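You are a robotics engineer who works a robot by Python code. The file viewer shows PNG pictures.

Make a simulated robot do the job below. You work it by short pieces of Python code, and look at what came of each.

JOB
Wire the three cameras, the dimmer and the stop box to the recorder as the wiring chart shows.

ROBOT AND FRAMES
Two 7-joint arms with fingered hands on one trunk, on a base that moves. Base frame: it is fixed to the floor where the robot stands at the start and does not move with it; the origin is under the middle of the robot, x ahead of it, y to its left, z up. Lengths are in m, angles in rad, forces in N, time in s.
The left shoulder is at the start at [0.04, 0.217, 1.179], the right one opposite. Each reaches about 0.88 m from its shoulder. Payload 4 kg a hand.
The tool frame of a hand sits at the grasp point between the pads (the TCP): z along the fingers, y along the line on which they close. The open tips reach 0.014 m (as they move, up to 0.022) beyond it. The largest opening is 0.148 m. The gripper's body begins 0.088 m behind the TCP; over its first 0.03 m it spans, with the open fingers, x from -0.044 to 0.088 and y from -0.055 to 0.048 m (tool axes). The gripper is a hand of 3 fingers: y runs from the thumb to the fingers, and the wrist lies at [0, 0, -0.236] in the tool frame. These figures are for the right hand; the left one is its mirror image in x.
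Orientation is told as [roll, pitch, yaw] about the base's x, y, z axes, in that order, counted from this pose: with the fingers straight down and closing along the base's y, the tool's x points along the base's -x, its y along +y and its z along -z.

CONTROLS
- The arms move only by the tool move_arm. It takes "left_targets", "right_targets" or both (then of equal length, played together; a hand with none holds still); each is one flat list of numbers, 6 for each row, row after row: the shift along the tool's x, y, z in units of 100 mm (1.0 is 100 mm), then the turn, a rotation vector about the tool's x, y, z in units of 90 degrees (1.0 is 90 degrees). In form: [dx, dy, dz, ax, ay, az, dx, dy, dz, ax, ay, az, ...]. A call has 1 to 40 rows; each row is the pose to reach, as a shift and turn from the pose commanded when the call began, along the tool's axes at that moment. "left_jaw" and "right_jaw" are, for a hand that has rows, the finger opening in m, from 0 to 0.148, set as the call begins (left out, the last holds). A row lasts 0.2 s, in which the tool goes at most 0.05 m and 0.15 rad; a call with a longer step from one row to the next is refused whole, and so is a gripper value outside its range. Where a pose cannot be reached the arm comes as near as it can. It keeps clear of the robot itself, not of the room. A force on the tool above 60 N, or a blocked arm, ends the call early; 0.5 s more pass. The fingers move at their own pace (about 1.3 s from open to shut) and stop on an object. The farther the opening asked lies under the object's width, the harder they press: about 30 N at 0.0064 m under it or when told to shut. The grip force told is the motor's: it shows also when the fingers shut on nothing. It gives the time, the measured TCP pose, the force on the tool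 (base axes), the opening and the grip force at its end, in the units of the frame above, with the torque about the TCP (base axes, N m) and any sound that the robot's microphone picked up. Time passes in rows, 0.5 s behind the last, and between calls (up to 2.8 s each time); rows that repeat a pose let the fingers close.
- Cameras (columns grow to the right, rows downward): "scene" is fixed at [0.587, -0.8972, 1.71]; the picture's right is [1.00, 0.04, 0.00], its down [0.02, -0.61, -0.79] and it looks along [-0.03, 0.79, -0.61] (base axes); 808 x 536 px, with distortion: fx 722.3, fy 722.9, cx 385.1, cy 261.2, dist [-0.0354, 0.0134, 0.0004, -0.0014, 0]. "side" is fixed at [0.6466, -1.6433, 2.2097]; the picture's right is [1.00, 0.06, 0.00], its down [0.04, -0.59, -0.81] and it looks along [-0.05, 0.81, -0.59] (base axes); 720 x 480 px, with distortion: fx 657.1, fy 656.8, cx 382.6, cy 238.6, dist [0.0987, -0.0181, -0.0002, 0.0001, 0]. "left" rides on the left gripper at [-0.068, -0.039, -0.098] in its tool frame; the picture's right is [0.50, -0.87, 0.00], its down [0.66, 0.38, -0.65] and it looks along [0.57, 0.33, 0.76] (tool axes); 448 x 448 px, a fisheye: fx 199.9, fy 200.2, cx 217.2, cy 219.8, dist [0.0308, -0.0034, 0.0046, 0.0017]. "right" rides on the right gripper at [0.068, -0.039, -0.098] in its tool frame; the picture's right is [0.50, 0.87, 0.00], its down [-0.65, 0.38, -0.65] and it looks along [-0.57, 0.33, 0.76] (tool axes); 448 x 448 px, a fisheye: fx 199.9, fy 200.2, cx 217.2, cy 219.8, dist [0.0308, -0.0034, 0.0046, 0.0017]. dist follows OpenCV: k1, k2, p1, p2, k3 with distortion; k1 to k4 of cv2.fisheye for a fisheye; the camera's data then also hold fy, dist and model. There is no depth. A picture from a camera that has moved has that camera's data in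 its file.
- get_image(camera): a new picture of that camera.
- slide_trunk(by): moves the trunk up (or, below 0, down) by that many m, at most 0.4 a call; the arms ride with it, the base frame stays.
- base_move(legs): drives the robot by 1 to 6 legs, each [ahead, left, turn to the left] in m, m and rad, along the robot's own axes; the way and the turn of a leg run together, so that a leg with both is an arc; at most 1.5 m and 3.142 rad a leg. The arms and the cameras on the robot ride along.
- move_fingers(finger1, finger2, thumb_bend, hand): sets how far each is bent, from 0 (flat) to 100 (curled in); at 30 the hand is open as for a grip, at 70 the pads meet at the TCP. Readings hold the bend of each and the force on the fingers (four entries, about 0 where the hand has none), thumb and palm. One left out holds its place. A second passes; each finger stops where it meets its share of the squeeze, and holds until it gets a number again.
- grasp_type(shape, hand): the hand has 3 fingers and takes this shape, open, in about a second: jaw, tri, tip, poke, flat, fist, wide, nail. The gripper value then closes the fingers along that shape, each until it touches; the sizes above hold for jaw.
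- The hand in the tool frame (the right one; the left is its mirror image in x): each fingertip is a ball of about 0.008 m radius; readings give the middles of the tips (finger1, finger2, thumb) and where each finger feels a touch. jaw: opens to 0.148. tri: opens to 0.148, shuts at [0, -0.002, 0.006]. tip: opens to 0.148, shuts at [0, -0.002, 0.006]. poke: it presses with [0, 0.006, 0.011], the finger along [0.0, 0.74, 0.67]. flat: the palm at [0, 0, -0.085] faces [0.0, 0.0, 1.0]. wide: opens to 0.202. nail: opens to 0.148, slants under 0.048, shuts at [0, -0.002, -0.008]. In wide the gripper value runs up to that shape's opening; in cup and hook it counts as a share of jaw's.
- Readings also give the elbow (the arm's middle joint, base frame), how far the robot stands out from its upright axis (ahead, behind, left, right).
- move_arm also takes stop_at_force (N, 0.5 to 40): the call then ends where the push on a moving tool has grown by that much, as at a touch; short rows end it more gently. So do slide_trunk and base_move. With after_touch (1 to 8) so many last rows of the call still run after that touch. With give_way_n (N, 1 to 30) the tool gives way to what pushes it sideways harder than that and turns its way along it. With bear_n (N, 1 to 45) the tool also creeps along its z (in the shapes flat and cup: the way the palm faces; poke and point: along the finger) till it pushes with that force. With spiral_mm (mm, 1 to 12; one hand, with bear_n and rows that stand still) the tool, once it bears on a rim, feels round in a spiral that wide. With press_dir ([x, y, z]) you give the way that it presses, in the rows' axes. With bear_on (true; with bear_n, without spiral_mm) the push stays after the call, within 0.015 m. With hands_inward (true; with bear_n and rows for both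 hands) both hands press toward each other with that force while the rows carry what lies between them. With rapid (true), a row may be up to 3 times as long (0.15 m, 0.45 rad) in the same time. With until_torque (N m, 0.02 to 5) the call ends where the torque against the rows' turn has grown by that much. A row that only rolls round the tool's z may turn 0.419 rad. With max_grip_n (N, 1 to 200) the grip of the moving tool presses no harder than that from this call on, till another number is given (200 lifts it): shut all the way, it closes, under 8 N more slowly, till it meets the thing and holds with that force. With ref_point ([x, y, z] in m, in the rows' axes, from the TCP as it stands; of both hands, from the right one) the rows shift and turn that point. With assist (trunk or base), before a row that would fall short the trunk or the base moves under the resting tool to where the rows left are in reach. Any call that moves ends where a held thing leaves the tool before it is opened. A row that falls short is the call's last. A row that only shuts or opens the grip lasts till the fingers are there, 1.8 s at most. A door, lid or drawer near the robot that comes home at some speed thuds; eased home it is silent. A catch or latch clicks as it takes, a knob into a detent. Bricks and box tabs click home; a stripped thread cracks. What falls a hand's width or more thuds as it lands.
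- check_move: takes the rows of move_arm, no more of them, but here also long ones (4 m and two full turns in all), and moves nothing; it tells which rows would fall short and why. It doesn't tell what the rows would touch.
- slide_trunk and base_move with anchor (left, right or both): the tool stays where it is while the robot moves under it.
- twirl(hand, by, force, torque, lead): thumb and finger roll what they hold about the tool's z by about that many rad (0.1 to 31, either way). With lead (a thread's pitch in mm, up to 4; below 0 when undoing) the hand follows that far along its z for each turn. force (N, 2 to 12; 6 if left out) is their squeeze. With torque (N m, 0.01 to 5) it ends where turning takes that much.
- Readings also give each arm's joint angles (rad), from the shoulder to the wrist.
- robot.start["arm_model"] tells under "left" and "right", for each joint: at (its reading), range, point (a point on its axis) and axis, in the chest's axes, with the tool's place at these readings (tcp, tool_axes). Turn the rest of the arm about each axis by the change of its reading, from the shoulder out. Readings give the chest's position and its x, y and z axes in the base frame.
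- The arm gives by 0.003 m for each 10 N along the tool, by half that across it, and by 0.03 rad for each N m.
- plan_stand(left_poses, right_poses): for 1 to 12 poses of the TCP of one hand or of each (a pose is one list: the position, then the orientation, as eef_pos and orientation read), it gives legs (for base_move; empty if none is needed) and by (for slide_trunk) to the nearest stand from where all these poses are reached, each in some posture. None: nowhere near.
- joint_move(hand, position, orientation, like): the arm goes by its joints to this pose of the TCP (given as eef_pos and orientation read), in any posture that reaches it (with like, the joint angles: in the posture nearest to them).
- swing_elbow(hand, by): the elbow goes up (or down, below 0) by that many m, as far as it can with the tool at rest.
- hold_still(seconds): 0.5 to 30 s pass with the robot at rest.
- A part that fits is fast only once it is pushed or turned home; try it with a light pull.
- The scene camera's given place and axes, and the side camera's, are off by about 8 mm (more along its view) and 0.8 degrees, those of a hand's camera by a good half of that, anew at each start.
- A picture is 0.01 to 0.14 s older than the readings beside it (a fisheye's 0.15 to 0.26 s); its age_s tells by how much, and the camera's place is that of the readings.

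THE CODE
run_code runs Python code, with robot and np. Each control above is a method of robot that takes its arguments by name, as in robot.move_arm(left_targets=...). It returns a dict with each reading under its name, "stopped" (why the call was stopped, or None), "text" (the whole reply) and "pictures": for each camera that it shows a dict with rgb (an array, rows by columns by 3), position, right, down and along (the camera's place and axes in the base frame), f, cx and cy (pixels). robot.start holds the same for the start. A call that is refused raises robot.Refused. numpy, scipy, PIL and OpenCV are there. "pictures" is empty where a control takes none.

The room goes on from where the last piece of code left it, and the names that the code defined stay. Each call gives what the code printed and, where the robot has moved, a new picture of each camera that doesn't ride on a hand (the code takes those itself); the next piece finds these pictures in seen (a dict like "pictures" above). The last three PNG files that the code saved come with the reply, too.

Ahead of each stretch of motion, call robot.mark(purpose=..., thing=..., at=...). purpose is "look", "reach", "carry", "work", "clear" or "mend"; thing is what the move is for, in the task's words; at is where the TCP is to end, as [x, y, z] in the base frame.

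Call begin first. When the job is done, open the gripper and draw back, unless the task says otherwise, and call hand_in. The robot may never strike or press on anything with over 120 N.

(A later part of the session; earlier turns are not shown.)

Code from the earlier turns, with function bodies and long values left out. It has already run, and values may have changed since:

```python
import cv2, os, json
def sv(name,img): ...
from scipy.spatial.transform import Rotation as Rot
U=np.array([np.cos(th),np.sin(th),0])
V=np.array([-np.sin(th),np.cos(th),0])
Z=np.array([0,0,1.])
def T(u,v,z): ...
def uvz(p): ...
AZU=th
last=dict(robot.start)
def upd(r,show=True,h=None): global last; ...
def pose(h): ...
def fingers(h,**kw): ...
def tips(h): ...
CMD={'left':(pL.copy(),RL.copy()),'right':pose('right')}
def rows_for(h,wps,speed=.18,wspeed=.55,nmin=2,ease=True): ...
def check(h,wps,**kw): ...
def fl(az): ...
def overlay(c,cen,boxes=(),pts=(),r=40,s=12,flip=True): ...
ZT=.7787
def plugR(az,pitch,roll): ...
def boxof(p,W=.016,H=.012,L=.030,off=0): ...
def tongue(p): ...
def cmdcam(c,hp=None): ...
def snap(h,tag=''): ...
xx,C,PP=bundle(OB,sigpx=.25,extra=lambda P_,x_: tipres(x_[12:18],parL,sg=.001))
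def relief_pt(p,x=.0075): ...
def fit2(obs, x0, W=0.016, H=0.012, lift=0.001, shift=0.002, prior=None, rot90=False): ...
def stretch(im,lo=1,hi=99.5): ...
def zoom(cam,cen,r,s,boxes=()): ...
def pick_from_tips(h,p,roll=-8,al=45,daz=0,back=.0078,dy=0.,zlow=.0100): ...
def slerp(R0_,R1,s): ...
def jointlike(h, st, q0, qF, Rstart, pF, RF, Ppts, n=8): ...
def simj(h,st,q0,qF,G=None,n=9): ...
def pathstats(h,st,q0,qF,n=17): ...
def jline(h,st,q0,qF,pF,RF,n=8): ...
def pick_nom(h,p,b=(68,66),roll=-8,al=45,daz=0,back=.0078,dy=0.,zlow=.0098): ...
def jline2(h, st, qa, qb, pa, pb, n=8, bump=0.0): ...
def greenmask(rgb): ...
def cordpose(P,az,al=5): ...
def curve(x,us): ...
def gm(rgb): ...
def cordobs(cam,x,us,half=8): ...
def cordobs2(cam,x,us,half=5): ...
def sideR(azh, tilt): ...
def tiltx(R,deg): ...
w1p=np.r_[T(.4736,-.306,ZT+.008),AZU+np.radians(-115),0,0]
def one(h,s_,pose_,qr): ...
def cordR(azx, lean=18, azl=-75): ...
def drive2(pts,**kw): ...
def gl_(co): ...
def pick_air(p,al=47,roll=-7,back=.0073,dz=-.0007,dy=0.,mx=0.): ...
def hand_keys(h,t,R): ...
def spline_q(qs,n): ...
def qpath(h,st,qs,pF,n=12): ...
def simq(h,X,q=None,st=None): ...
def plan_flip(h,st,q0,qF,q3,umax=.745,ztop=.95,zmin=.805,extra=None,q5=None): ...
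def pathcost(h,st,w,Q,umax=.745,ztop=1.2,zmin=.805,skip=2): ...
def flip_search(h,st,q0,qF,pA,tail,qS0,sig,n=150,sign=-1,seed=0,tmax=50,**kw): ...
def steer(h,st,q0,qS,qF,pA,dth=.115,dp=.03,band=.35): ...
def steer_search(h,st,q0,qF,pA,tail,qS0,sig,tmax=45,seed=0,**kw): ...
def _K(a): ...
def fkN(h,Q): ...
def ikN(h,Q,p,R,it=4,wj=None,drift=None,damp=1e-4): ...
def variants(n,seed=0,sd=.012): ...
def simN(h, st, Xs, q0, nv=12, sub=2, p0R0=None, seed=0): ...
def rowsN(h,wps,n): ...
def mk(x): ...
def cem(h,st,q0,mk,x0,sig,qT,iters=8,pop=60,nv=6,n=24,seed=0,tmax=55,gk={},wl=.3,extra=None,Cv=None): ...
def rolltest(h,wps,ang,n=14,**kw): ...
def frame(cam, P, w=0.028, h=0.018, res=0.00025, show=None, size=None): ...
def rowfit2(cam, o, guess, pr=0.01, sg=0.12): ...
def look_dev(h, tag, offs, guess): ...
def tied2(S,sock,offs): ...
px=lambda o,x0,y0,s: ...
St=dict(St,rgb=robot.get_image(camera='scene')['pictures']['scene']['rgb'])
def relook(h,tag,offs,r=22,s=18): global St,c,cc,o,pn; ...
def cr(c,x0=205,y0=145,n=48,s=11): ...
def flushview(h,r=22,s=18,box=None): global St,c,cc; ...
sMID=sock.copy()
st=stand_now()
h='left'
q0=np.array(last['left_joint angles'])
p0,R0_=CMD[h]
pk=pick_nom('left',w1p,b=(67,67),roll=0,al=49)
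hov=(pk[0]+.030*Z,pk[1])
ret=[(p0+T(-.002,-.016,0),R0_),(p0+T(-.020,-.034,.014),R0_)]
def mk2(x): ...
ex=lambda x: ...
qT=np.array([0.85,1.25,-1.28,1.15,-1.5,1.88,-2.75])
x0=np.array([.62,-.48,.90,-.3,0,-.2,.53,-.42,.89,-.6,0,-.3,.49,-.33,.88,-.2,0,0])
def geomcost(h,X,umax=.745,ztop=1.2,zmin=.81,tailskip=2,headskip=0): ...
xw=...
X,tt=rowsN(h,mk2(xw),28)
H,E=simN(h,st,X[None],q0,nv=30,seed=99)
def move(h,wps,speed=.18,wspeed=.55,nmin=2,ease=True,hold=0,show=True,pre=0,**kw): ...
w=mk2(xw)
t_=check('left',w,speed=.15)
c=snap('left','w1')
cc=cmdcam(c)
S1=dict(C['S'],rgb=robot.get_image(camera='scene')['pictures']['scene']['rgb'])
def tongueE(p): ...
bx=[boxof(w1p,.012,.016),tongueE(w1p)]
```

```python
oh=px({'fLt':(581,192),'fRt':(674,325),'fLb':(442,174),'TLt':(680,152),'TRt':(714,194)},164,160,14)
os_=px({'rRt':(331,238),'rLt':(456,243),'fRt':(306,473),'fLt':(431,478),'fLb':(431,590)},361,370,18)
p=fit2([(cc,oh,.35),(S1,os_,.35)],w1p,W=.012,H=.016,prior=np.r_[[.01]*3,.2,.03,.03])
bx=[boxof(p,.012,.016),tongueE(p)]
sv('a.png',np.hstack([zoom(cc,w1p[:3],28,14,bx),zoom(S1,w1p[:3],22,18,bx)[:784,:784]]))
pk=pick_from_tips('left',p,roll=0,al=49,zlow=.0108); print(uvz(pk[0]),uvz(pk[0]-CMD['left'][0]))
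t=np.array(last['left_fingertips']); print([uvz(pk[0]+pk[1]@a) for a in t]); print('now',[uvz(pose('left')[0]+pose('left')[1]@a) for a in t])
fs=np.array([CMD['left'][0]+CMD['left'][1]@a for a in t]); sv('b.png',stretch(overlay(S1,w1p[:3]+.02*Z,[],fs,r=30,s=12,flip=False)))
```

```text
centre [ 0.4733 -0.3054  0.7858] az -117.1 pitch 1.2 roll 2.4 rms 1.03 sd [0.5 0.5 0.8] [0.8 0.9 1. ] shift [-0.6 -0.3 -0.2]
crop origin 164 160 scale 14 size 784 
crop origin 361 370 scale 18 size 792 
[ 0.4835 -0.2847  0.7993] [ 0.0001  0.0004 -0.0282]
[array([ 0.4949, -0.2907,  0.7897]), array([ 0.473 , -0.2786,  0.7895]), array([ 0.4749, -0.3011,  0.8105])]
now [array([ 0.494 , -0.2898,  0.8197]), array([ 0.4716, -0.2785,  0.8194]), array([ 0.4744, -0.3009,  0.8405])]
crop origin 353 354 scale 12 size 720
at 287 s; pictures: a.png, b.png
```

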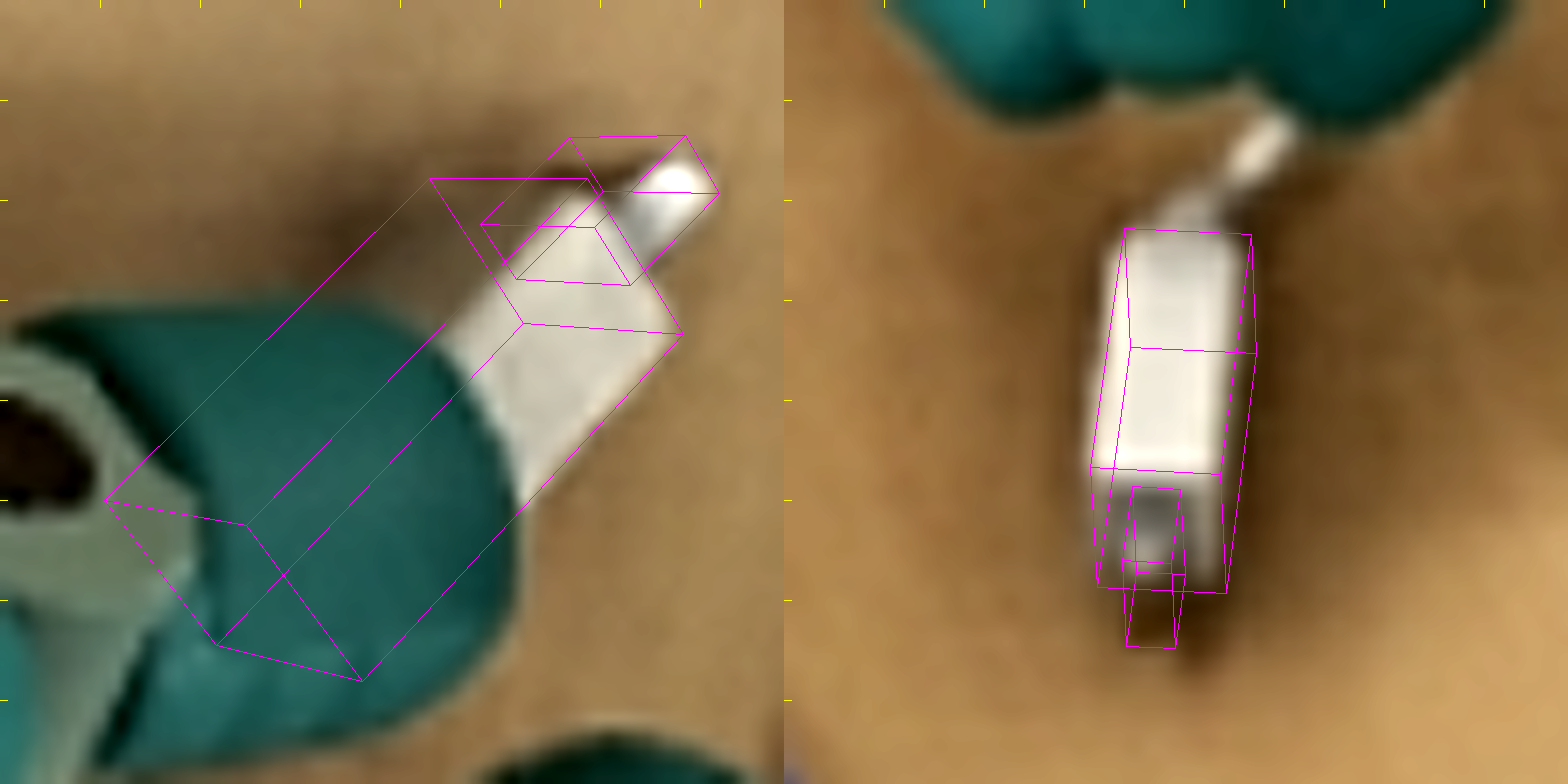

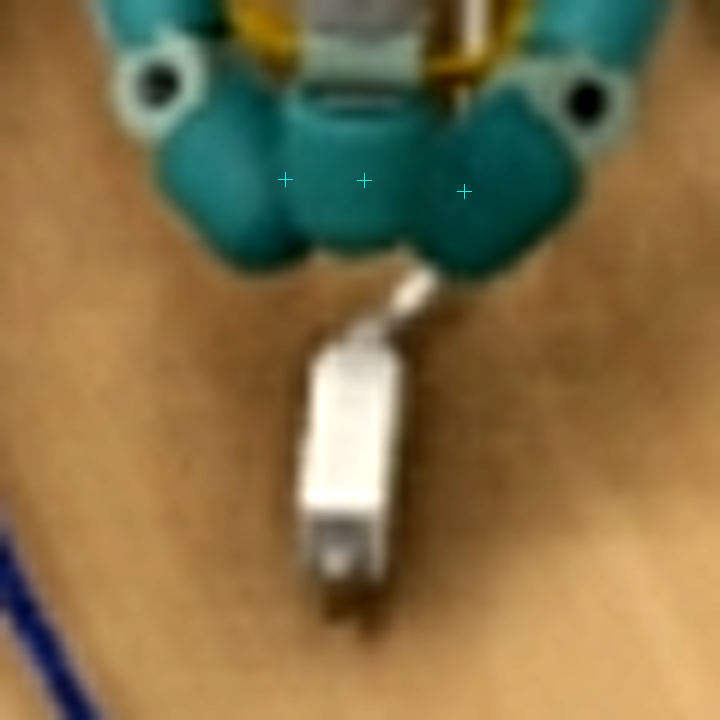

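```python
w1f=np.r_[p[:3],p[3]+np.radians(.7),0,0]
pk=pick_from_tips('left',w1f,roll=0,al=49,zlow=.0096); print(check('left',[pk],speed=.04).split('\n')[0])
r=move('left',[pk],speed=.035,hold=3); tips('left')
```

```text
every row is in reach
t 289.5 left uvz [ 0.4829 -0.2831  0.7995] F [-0.4  0.3 -0.2] w 0.0146 gf 0.0 q [ 1.02  1.24 -1.58  1.04 -1.32  1.88 -2.9 ]
  rows 8 err mm [-0.3  1.4  1.4] rot [-0.003 -0.003  0.002]
bend [67.0, 67.0, 63.0] rho [0.0147 0.0144 0.0206] z [0.0064 0.0059 0.0066] ff [0.0, 0.1, 0.1, 0.1, 0.1, 0.0] w 0.0146 gf 0.0 {'left_touch': [None, [-0.0008, -0.0003, 0.0054], [0.0009, -0.016, 0.0102]]}
at 290 s; pictures: scene, side
```

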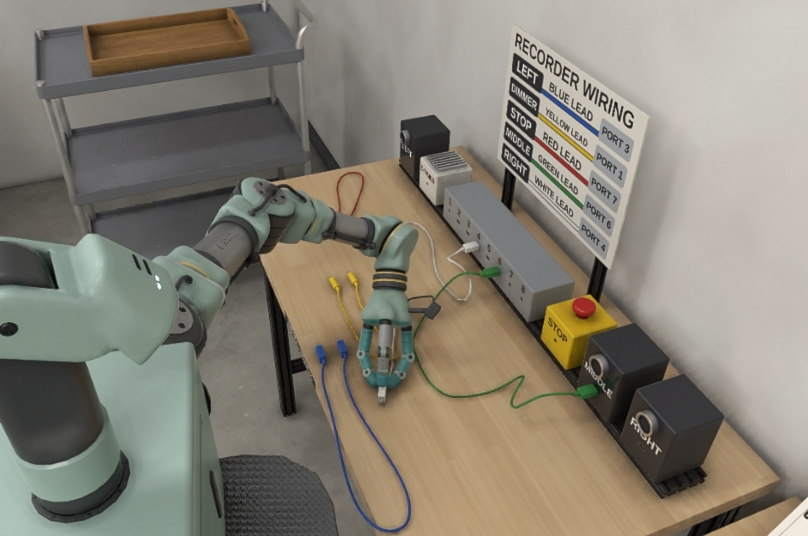

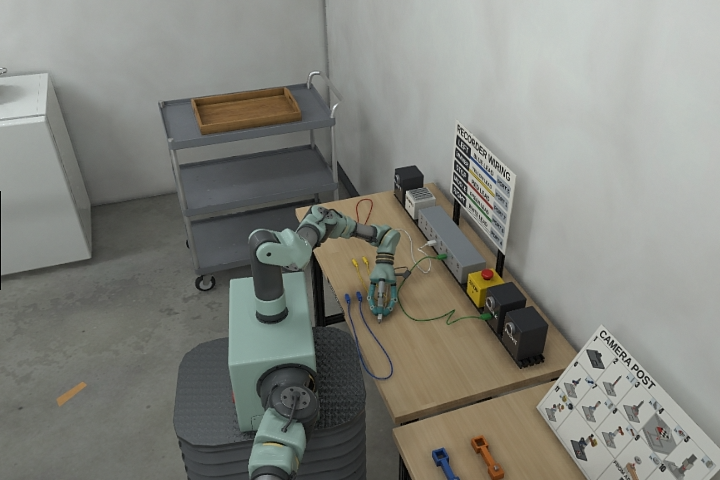

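```python
def astride(h,pl,W=.012,H=.016,r=30,s=13):
    global c,cc,S1
    c=snap(h,'g'); cc=cmdcam(c); S1=dict(C['S'],rgb=robot.get_image(camera='scene')['pictures']['scene']['rgb'])
    t=np.array(last[h+'_fingertips']); pt,Rt=pose(h); R=plugR(*pl[3:6]); print('tips in plug frame (measured)',(((pt+t@Rt.T)-pl[:3])@R*1000).round(1).tolist())
    bx=[boxof(pl,W,H)]; cen=relief_pt(pl,0)
    sv('a.png',np.vstack([np.hstack([zoom(cc,cen,r,s,bx),zoom(cc,cen,r,s)]),np.hstack([zoom(S1,cen,r,s,bx),zoom(S1,cen,r,s)])]))
astride('left',w1f)
```

```text
tips in plug frame (measured) [[-24.1, 11.6, 4.2], [-24.8, -13.4, 3.9], [-5.8, -1.4, 25.0]]
crop origin 172 174 scale 13 size 780 
crop origin 172 174 scale 13 size 780 
crop origin 353 356 scale 13 size 780 
crop origin 353 356 scale 13 size 780
at 290 s; pictures: a.png
```

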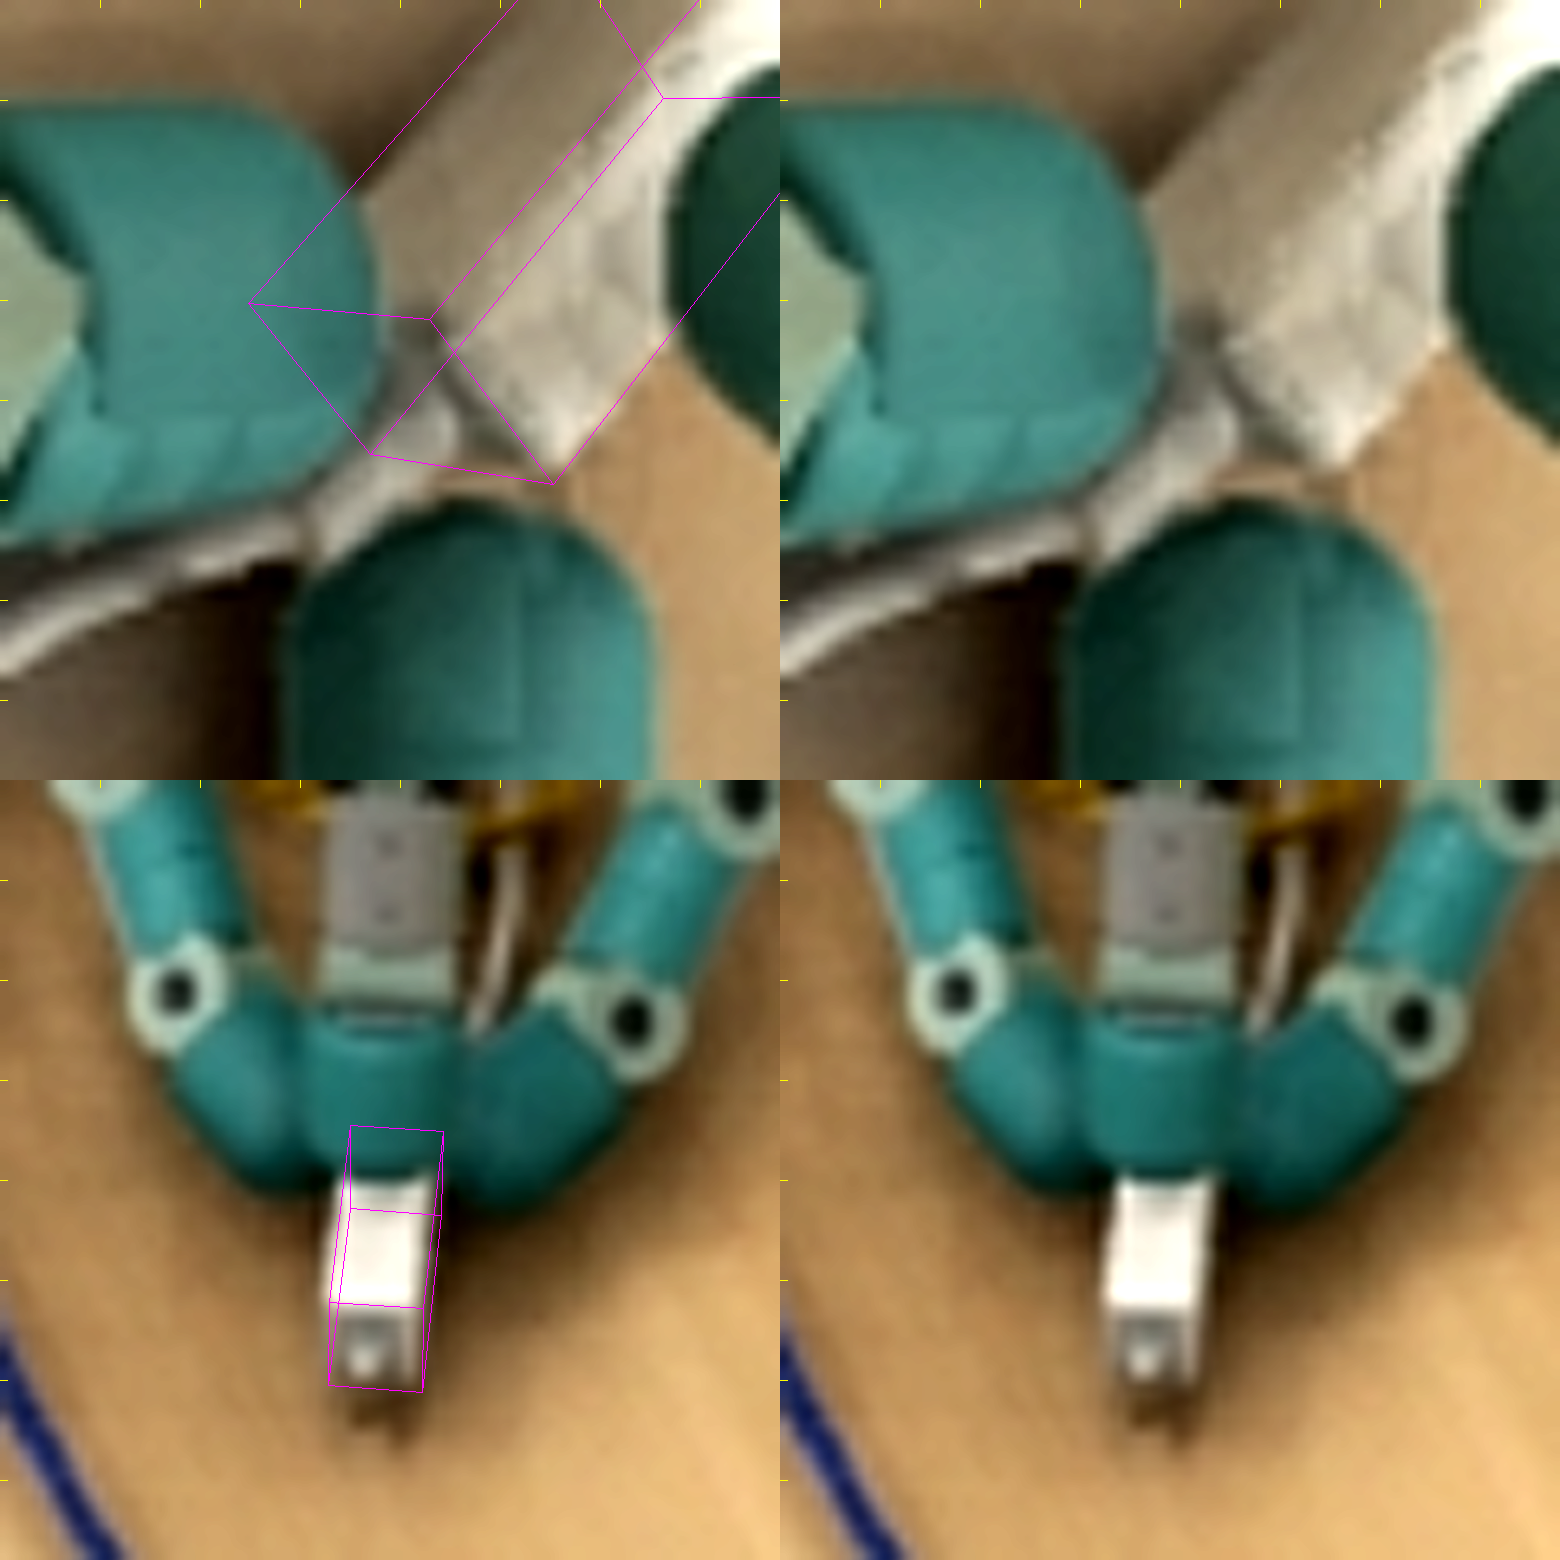

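```python
f_,l_=fl(w1f[3]); r=move('left',[(CMD['left'][0]-.0015*Z+.0006*f_,CMD['left'][1])],speed=.01,hold=1); tips('left')
ff=last['left_finger forces']
if max(ff[:2])<.4:
    fingers('left',finger1=73,finger2=73); print(last['left_fingertips'])
```

```text
t 290.3 left uvz [ 0.4824 -0.2851  0.7986] F [ 1.1 -0.3  0.1] w 0.0146 gf 0.1 q [ 1.02  1.24 -1.58  1.04 -1.32  1.87 -2.9 ]
  rows 3 err mm [-0.6  0.   2. ] rot [-0.003 -0.003  0.002]
bend [67.0, 67.0, 63.0] rho [0.0147 0.0144 0.0206] z [0.0064 0.0059 0.0066] ff [0.2, 0.0, 0.0, 0.0, 0.0, 0.1] w 0.0146 gf 0.1 {'left_touch': [None, [-0.0008, -0.0003, 0.0054], [0.0009, -0.016, 0.0102]]}
bend [71.0, 70.0, 63.0] rho [0.007  0.0108 0.0206] z [0.0042 0.0048 0.0066] ff [11.7, 12.0, 0.1, 0.1, 0.1, 0.0] w 0.0093 gf 11.7 {'left_touch': [[-0.0012, 0.0016, 0.0068], [0.006, 0.0009, 0.0071], None]}
[[-0.0063, 0.0031, 0.0042], [0.0108, 0.0, 0.0048], [0.0001, -0.0206, 0.0066]]
at 291 s; pictures: scene, side
```

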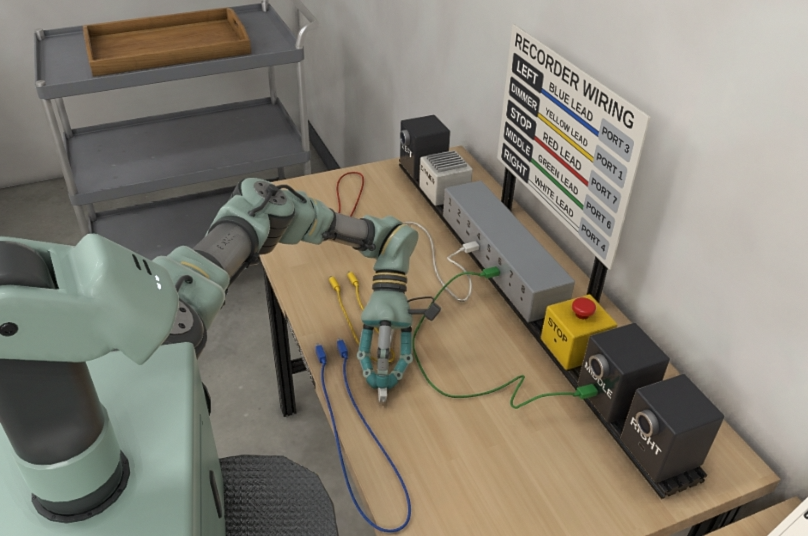

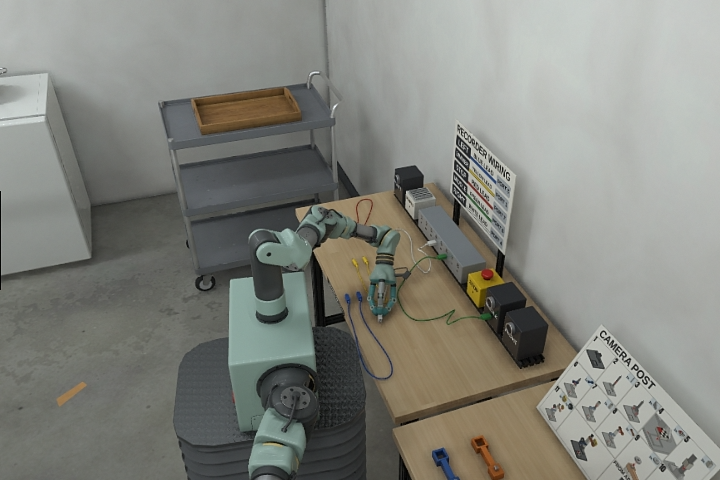

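```python
astride('left',w1f)
```

```text
tips in plug frame (measured) [[-21.0, 5.5, 7.4], [-18.5, -11.6, 9.3], [-3.7, -0.9, 23.8]]
crop origin 173 174 scale 13 size 780 
crop origin 173 174 scale 13 size 780 
crop origin 353 356 scale 13 size 780 
crop origin 353 356 scale 13 size 780
at 292 s; pictures: a.png
```

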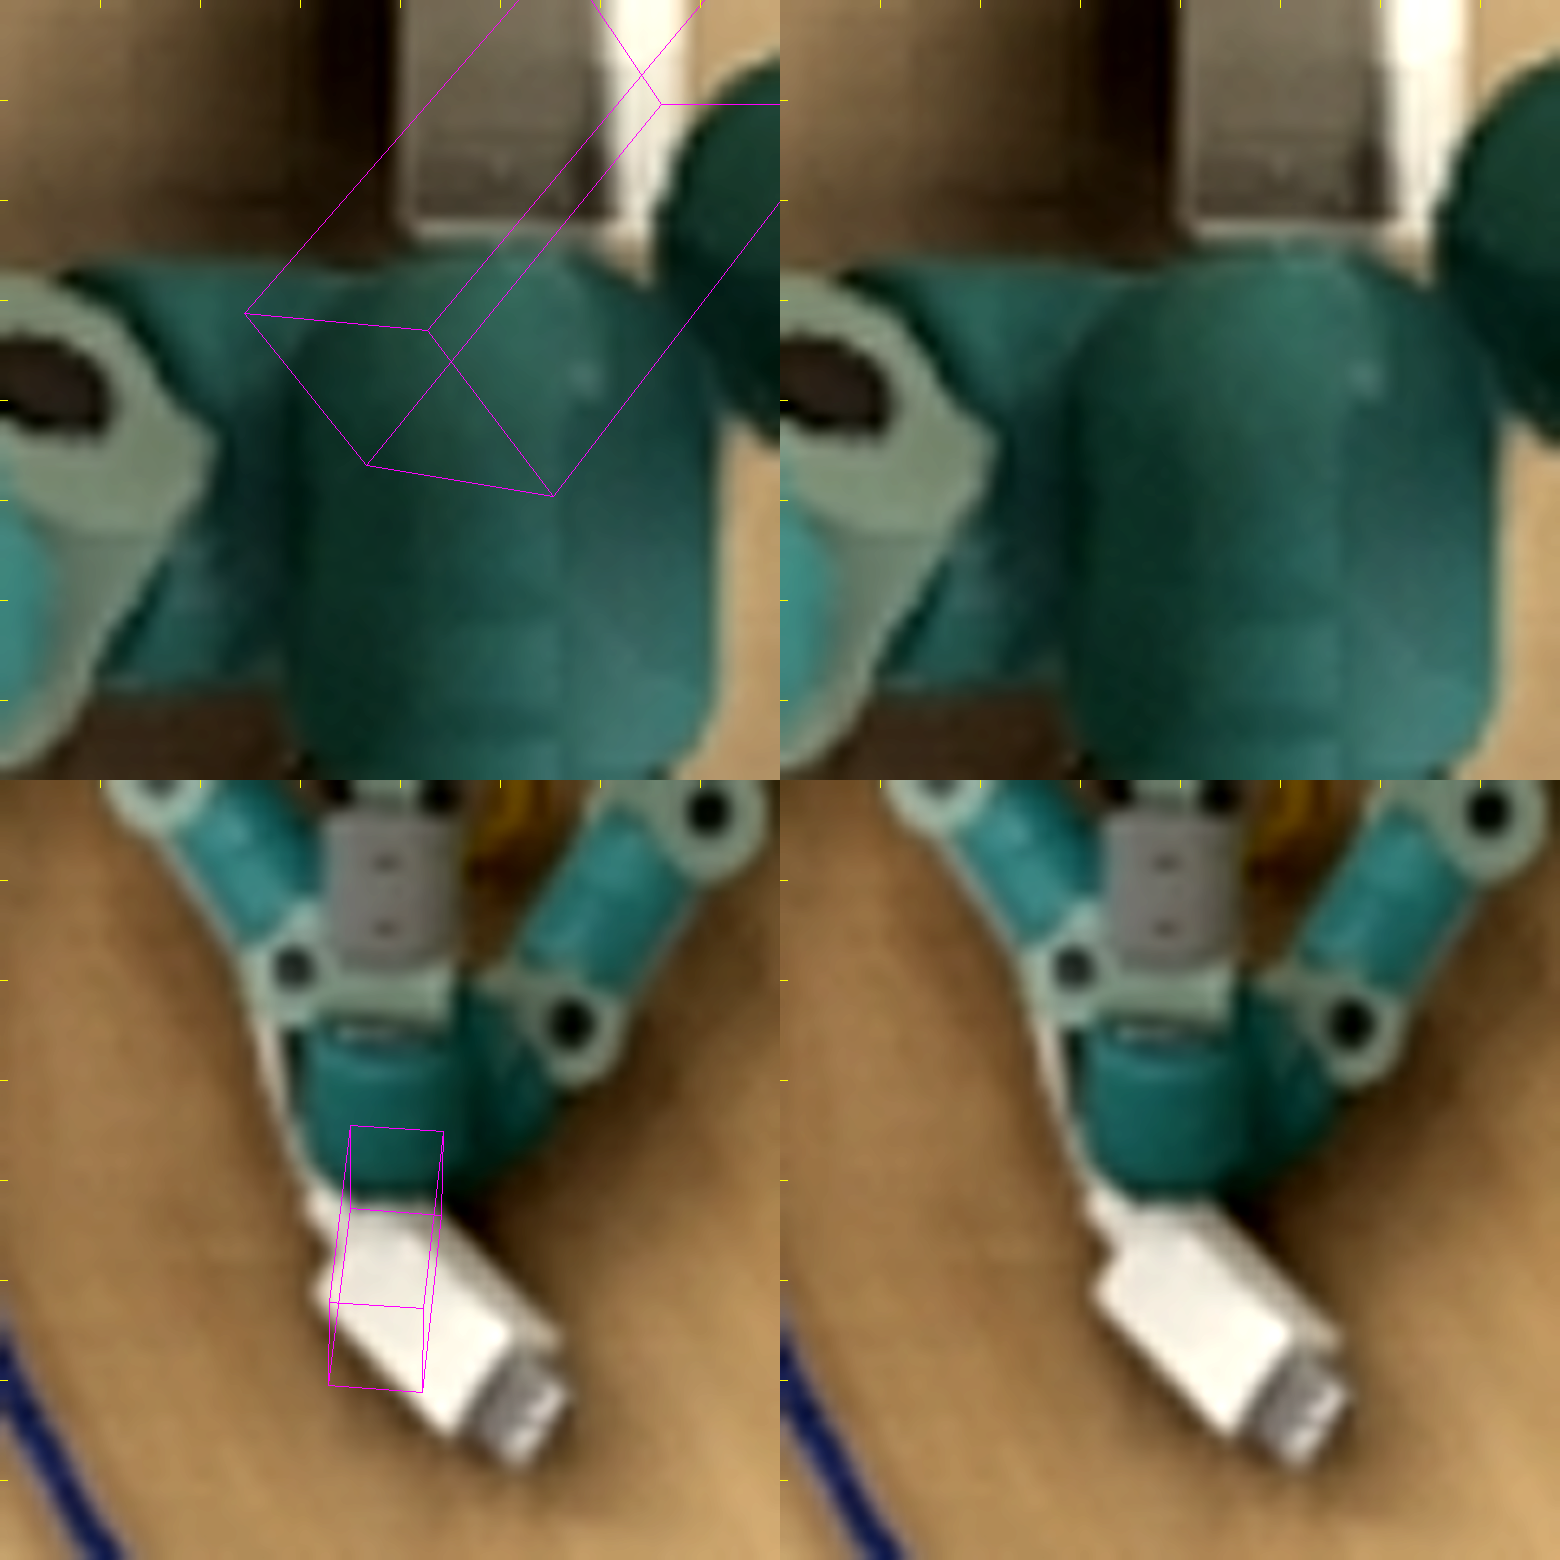

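```python
c=snap('left','w1b'); cc=cmdcam(c); S1=dict(C['S'],rgb=robot.get_image(camera='scene')['pictures']['scene']['rgb'])
g0=np.r_[T(.476,-.316,ZT+.006),AZU+np.radians(-68),0,0]; bx=[boxof(g0),tongue(g0)]
sv('a.png',np.vstack([np.hstack([zoom(cc,g0[:3],35,11,bx),zoom(cc,g0[:3],35,11)]),np.hstack([zoom(S1,g0[:3],24,16,bx)[:768,:768],zoom(S1,g0[:3],24,16)[:768,:768],np.zeros((768,4,3),np.uint8)])]))
sv('b.png',np.hstack([cv2.resize(c['rgb'],(800,800)),zoom(S1,g0[:3]+.06*V,80,5)]))
```

```text
crop origin 181 139 scale 11 size 770 
crop origin 181 139 scale 11 size 770 
crop origin 362 373 scale 16 size 768 
crop origin 362 373 scale 16 size 768 
crop origin 293 292 scale 5 size 800
at 292 s; pictures: a.png, b.png
```

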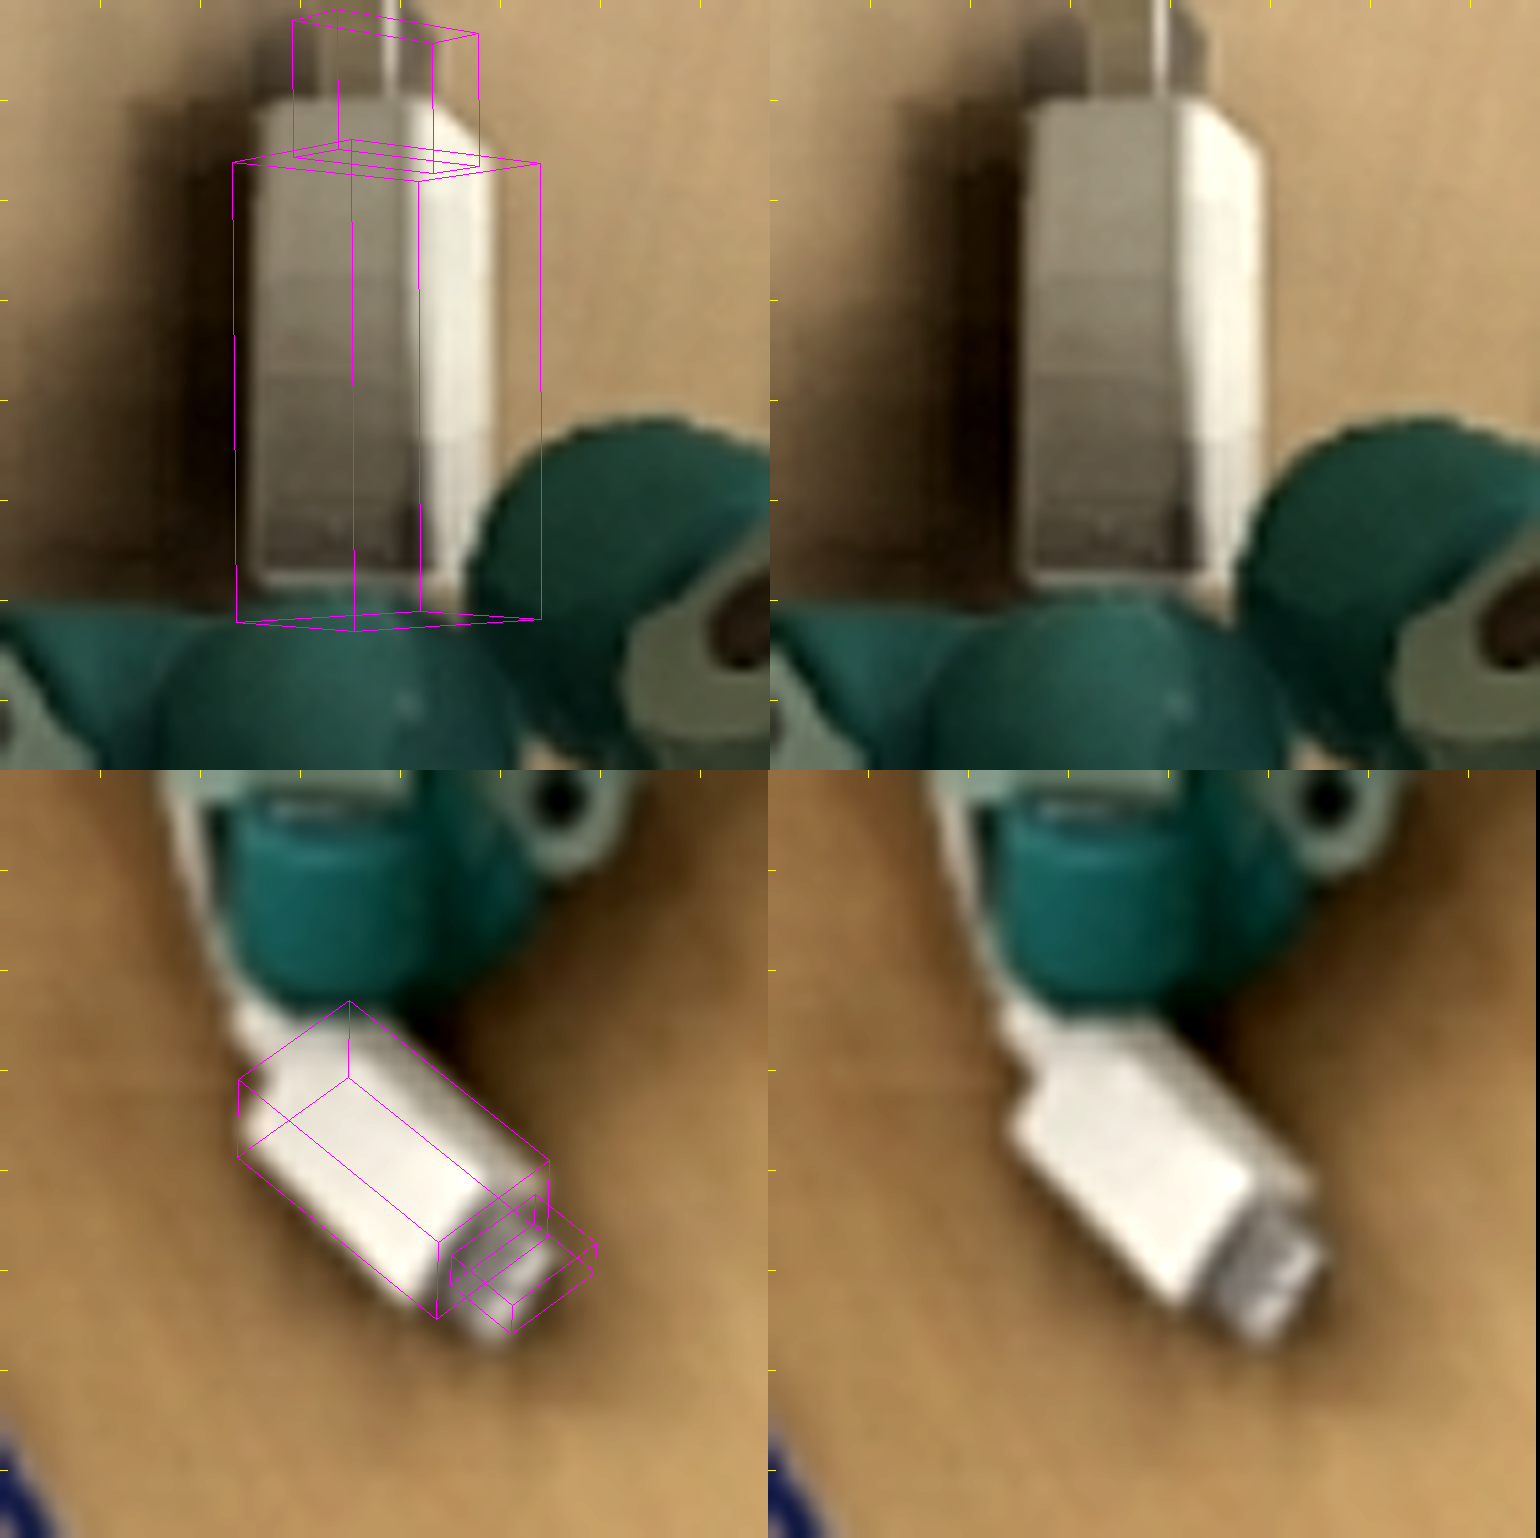

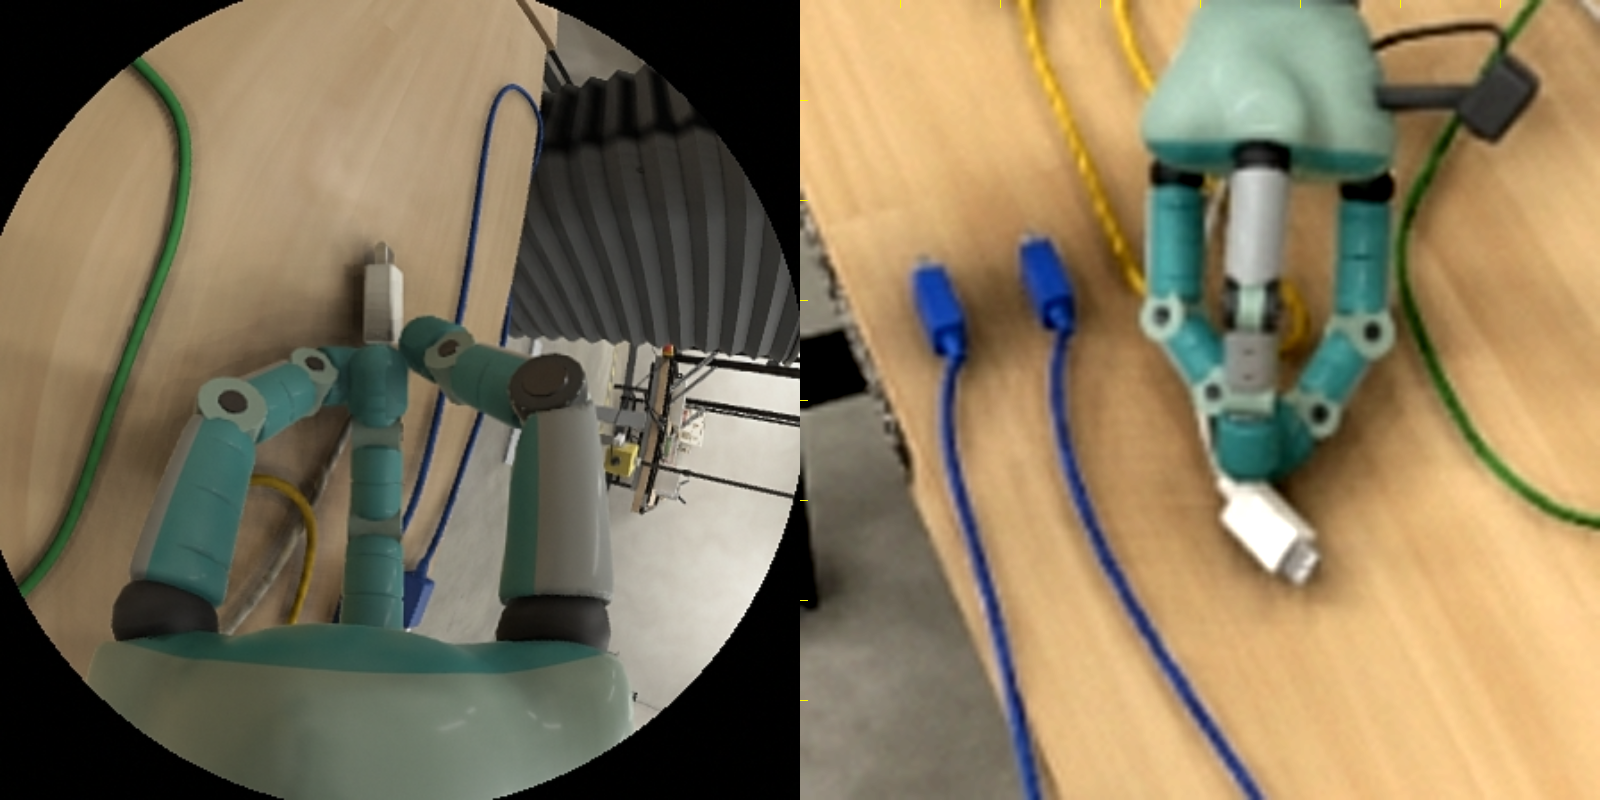

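```python
g0=np.r_[T(.473,-.318,ZT+.007),AZU+np.radians(-78),0,0]
pk=pick_nom('left',g0,b=(67,67),roll=0,al=48,back=.009); hov=(pk[0]+.030*Z,pk[1])
robot.mark(purpose='mend',thing='grip the slipped white plug anew',at=[float(a) for a in pk[0]])
w=[(CMD['left'][0]+.016*Z+.002*V,CMD['left'][1]),hov]; t_=check('left',w,speed=.06).split('\n')[0]; print(t_)
if t_.startswith('every'):
    r=move('left',w,speed=.06,wspeed=.5,hold=1); tips('left'); print(last['left_fingertips'])
```

```text
every row is in reach
t 294.7 left uvz [ 0.4677 -0.2942  0.8286] F [-0.6  0.1 -0.2] w 0.0109 gf 0.0 q [ 0.84  1.62 -1.53  1.61 -0.73  1.03 -2.22]
  rows 10 err mm [-0.3  0.2  1.2] rot [-0.     0.003  0.   ]
bend [72.0, 79.0, 63.0] rho [0.0062 0.0109 0.022 ] z [ 0.0027 -0.0061  0.0059] ff [0.1, 0.1, 0.0, 0.1, 0.0, 0.0] w 0.0109 gf 0.0 {'left_touch': [[-0.0012, 0.0016, 0.0068], [0.006, 0.0009, 0.0071], None]}
[[-0.0035, 0.0051, 0.0027], [-0.0085, -0.0069, -0.0061], [-0.0006, -0.022, 0.0059]]
at 295 s; pictures: scene, side
```

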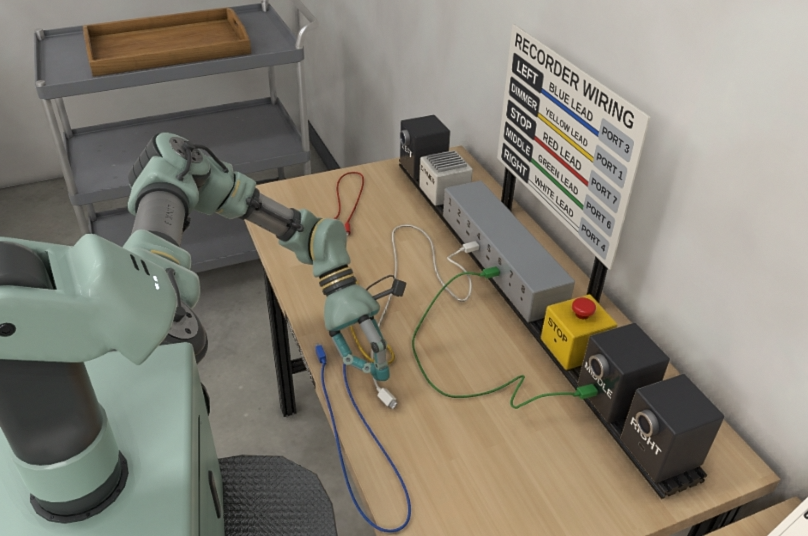

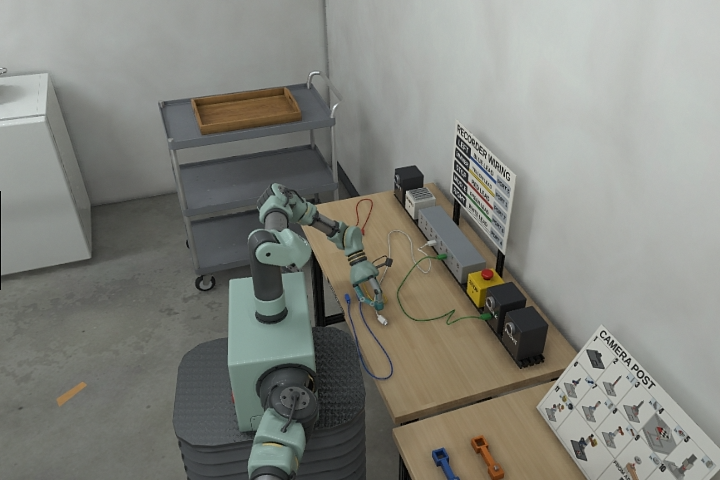

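```python
c=snap('left','w1c'); cc=cmdcam(c); S1=dict(C['S'],rgb=robot.get_image(camera='scene')['pictures']['scene']['rgb'])
bx=[boxof(g0),tongue(g0)]
sv('a.png',np.vstack([np.hstack([zoom(cc,g0[:3],32,12,bx),zoom(cc,g0[:3],32,12)]),np.hstack([zoom(S1,g0[:3],24,16,bx),zoom(S1,g0[:3],24,16)])]))
```

```text
crop origin 161 155 scale 12 size 768 
crop origin 161 155 scale 12 size 768 
crop origin 361 374 scale 16 size 768 
crop origin 361 374 scale 16 size 768
at 295 s; pictures: a.png
```

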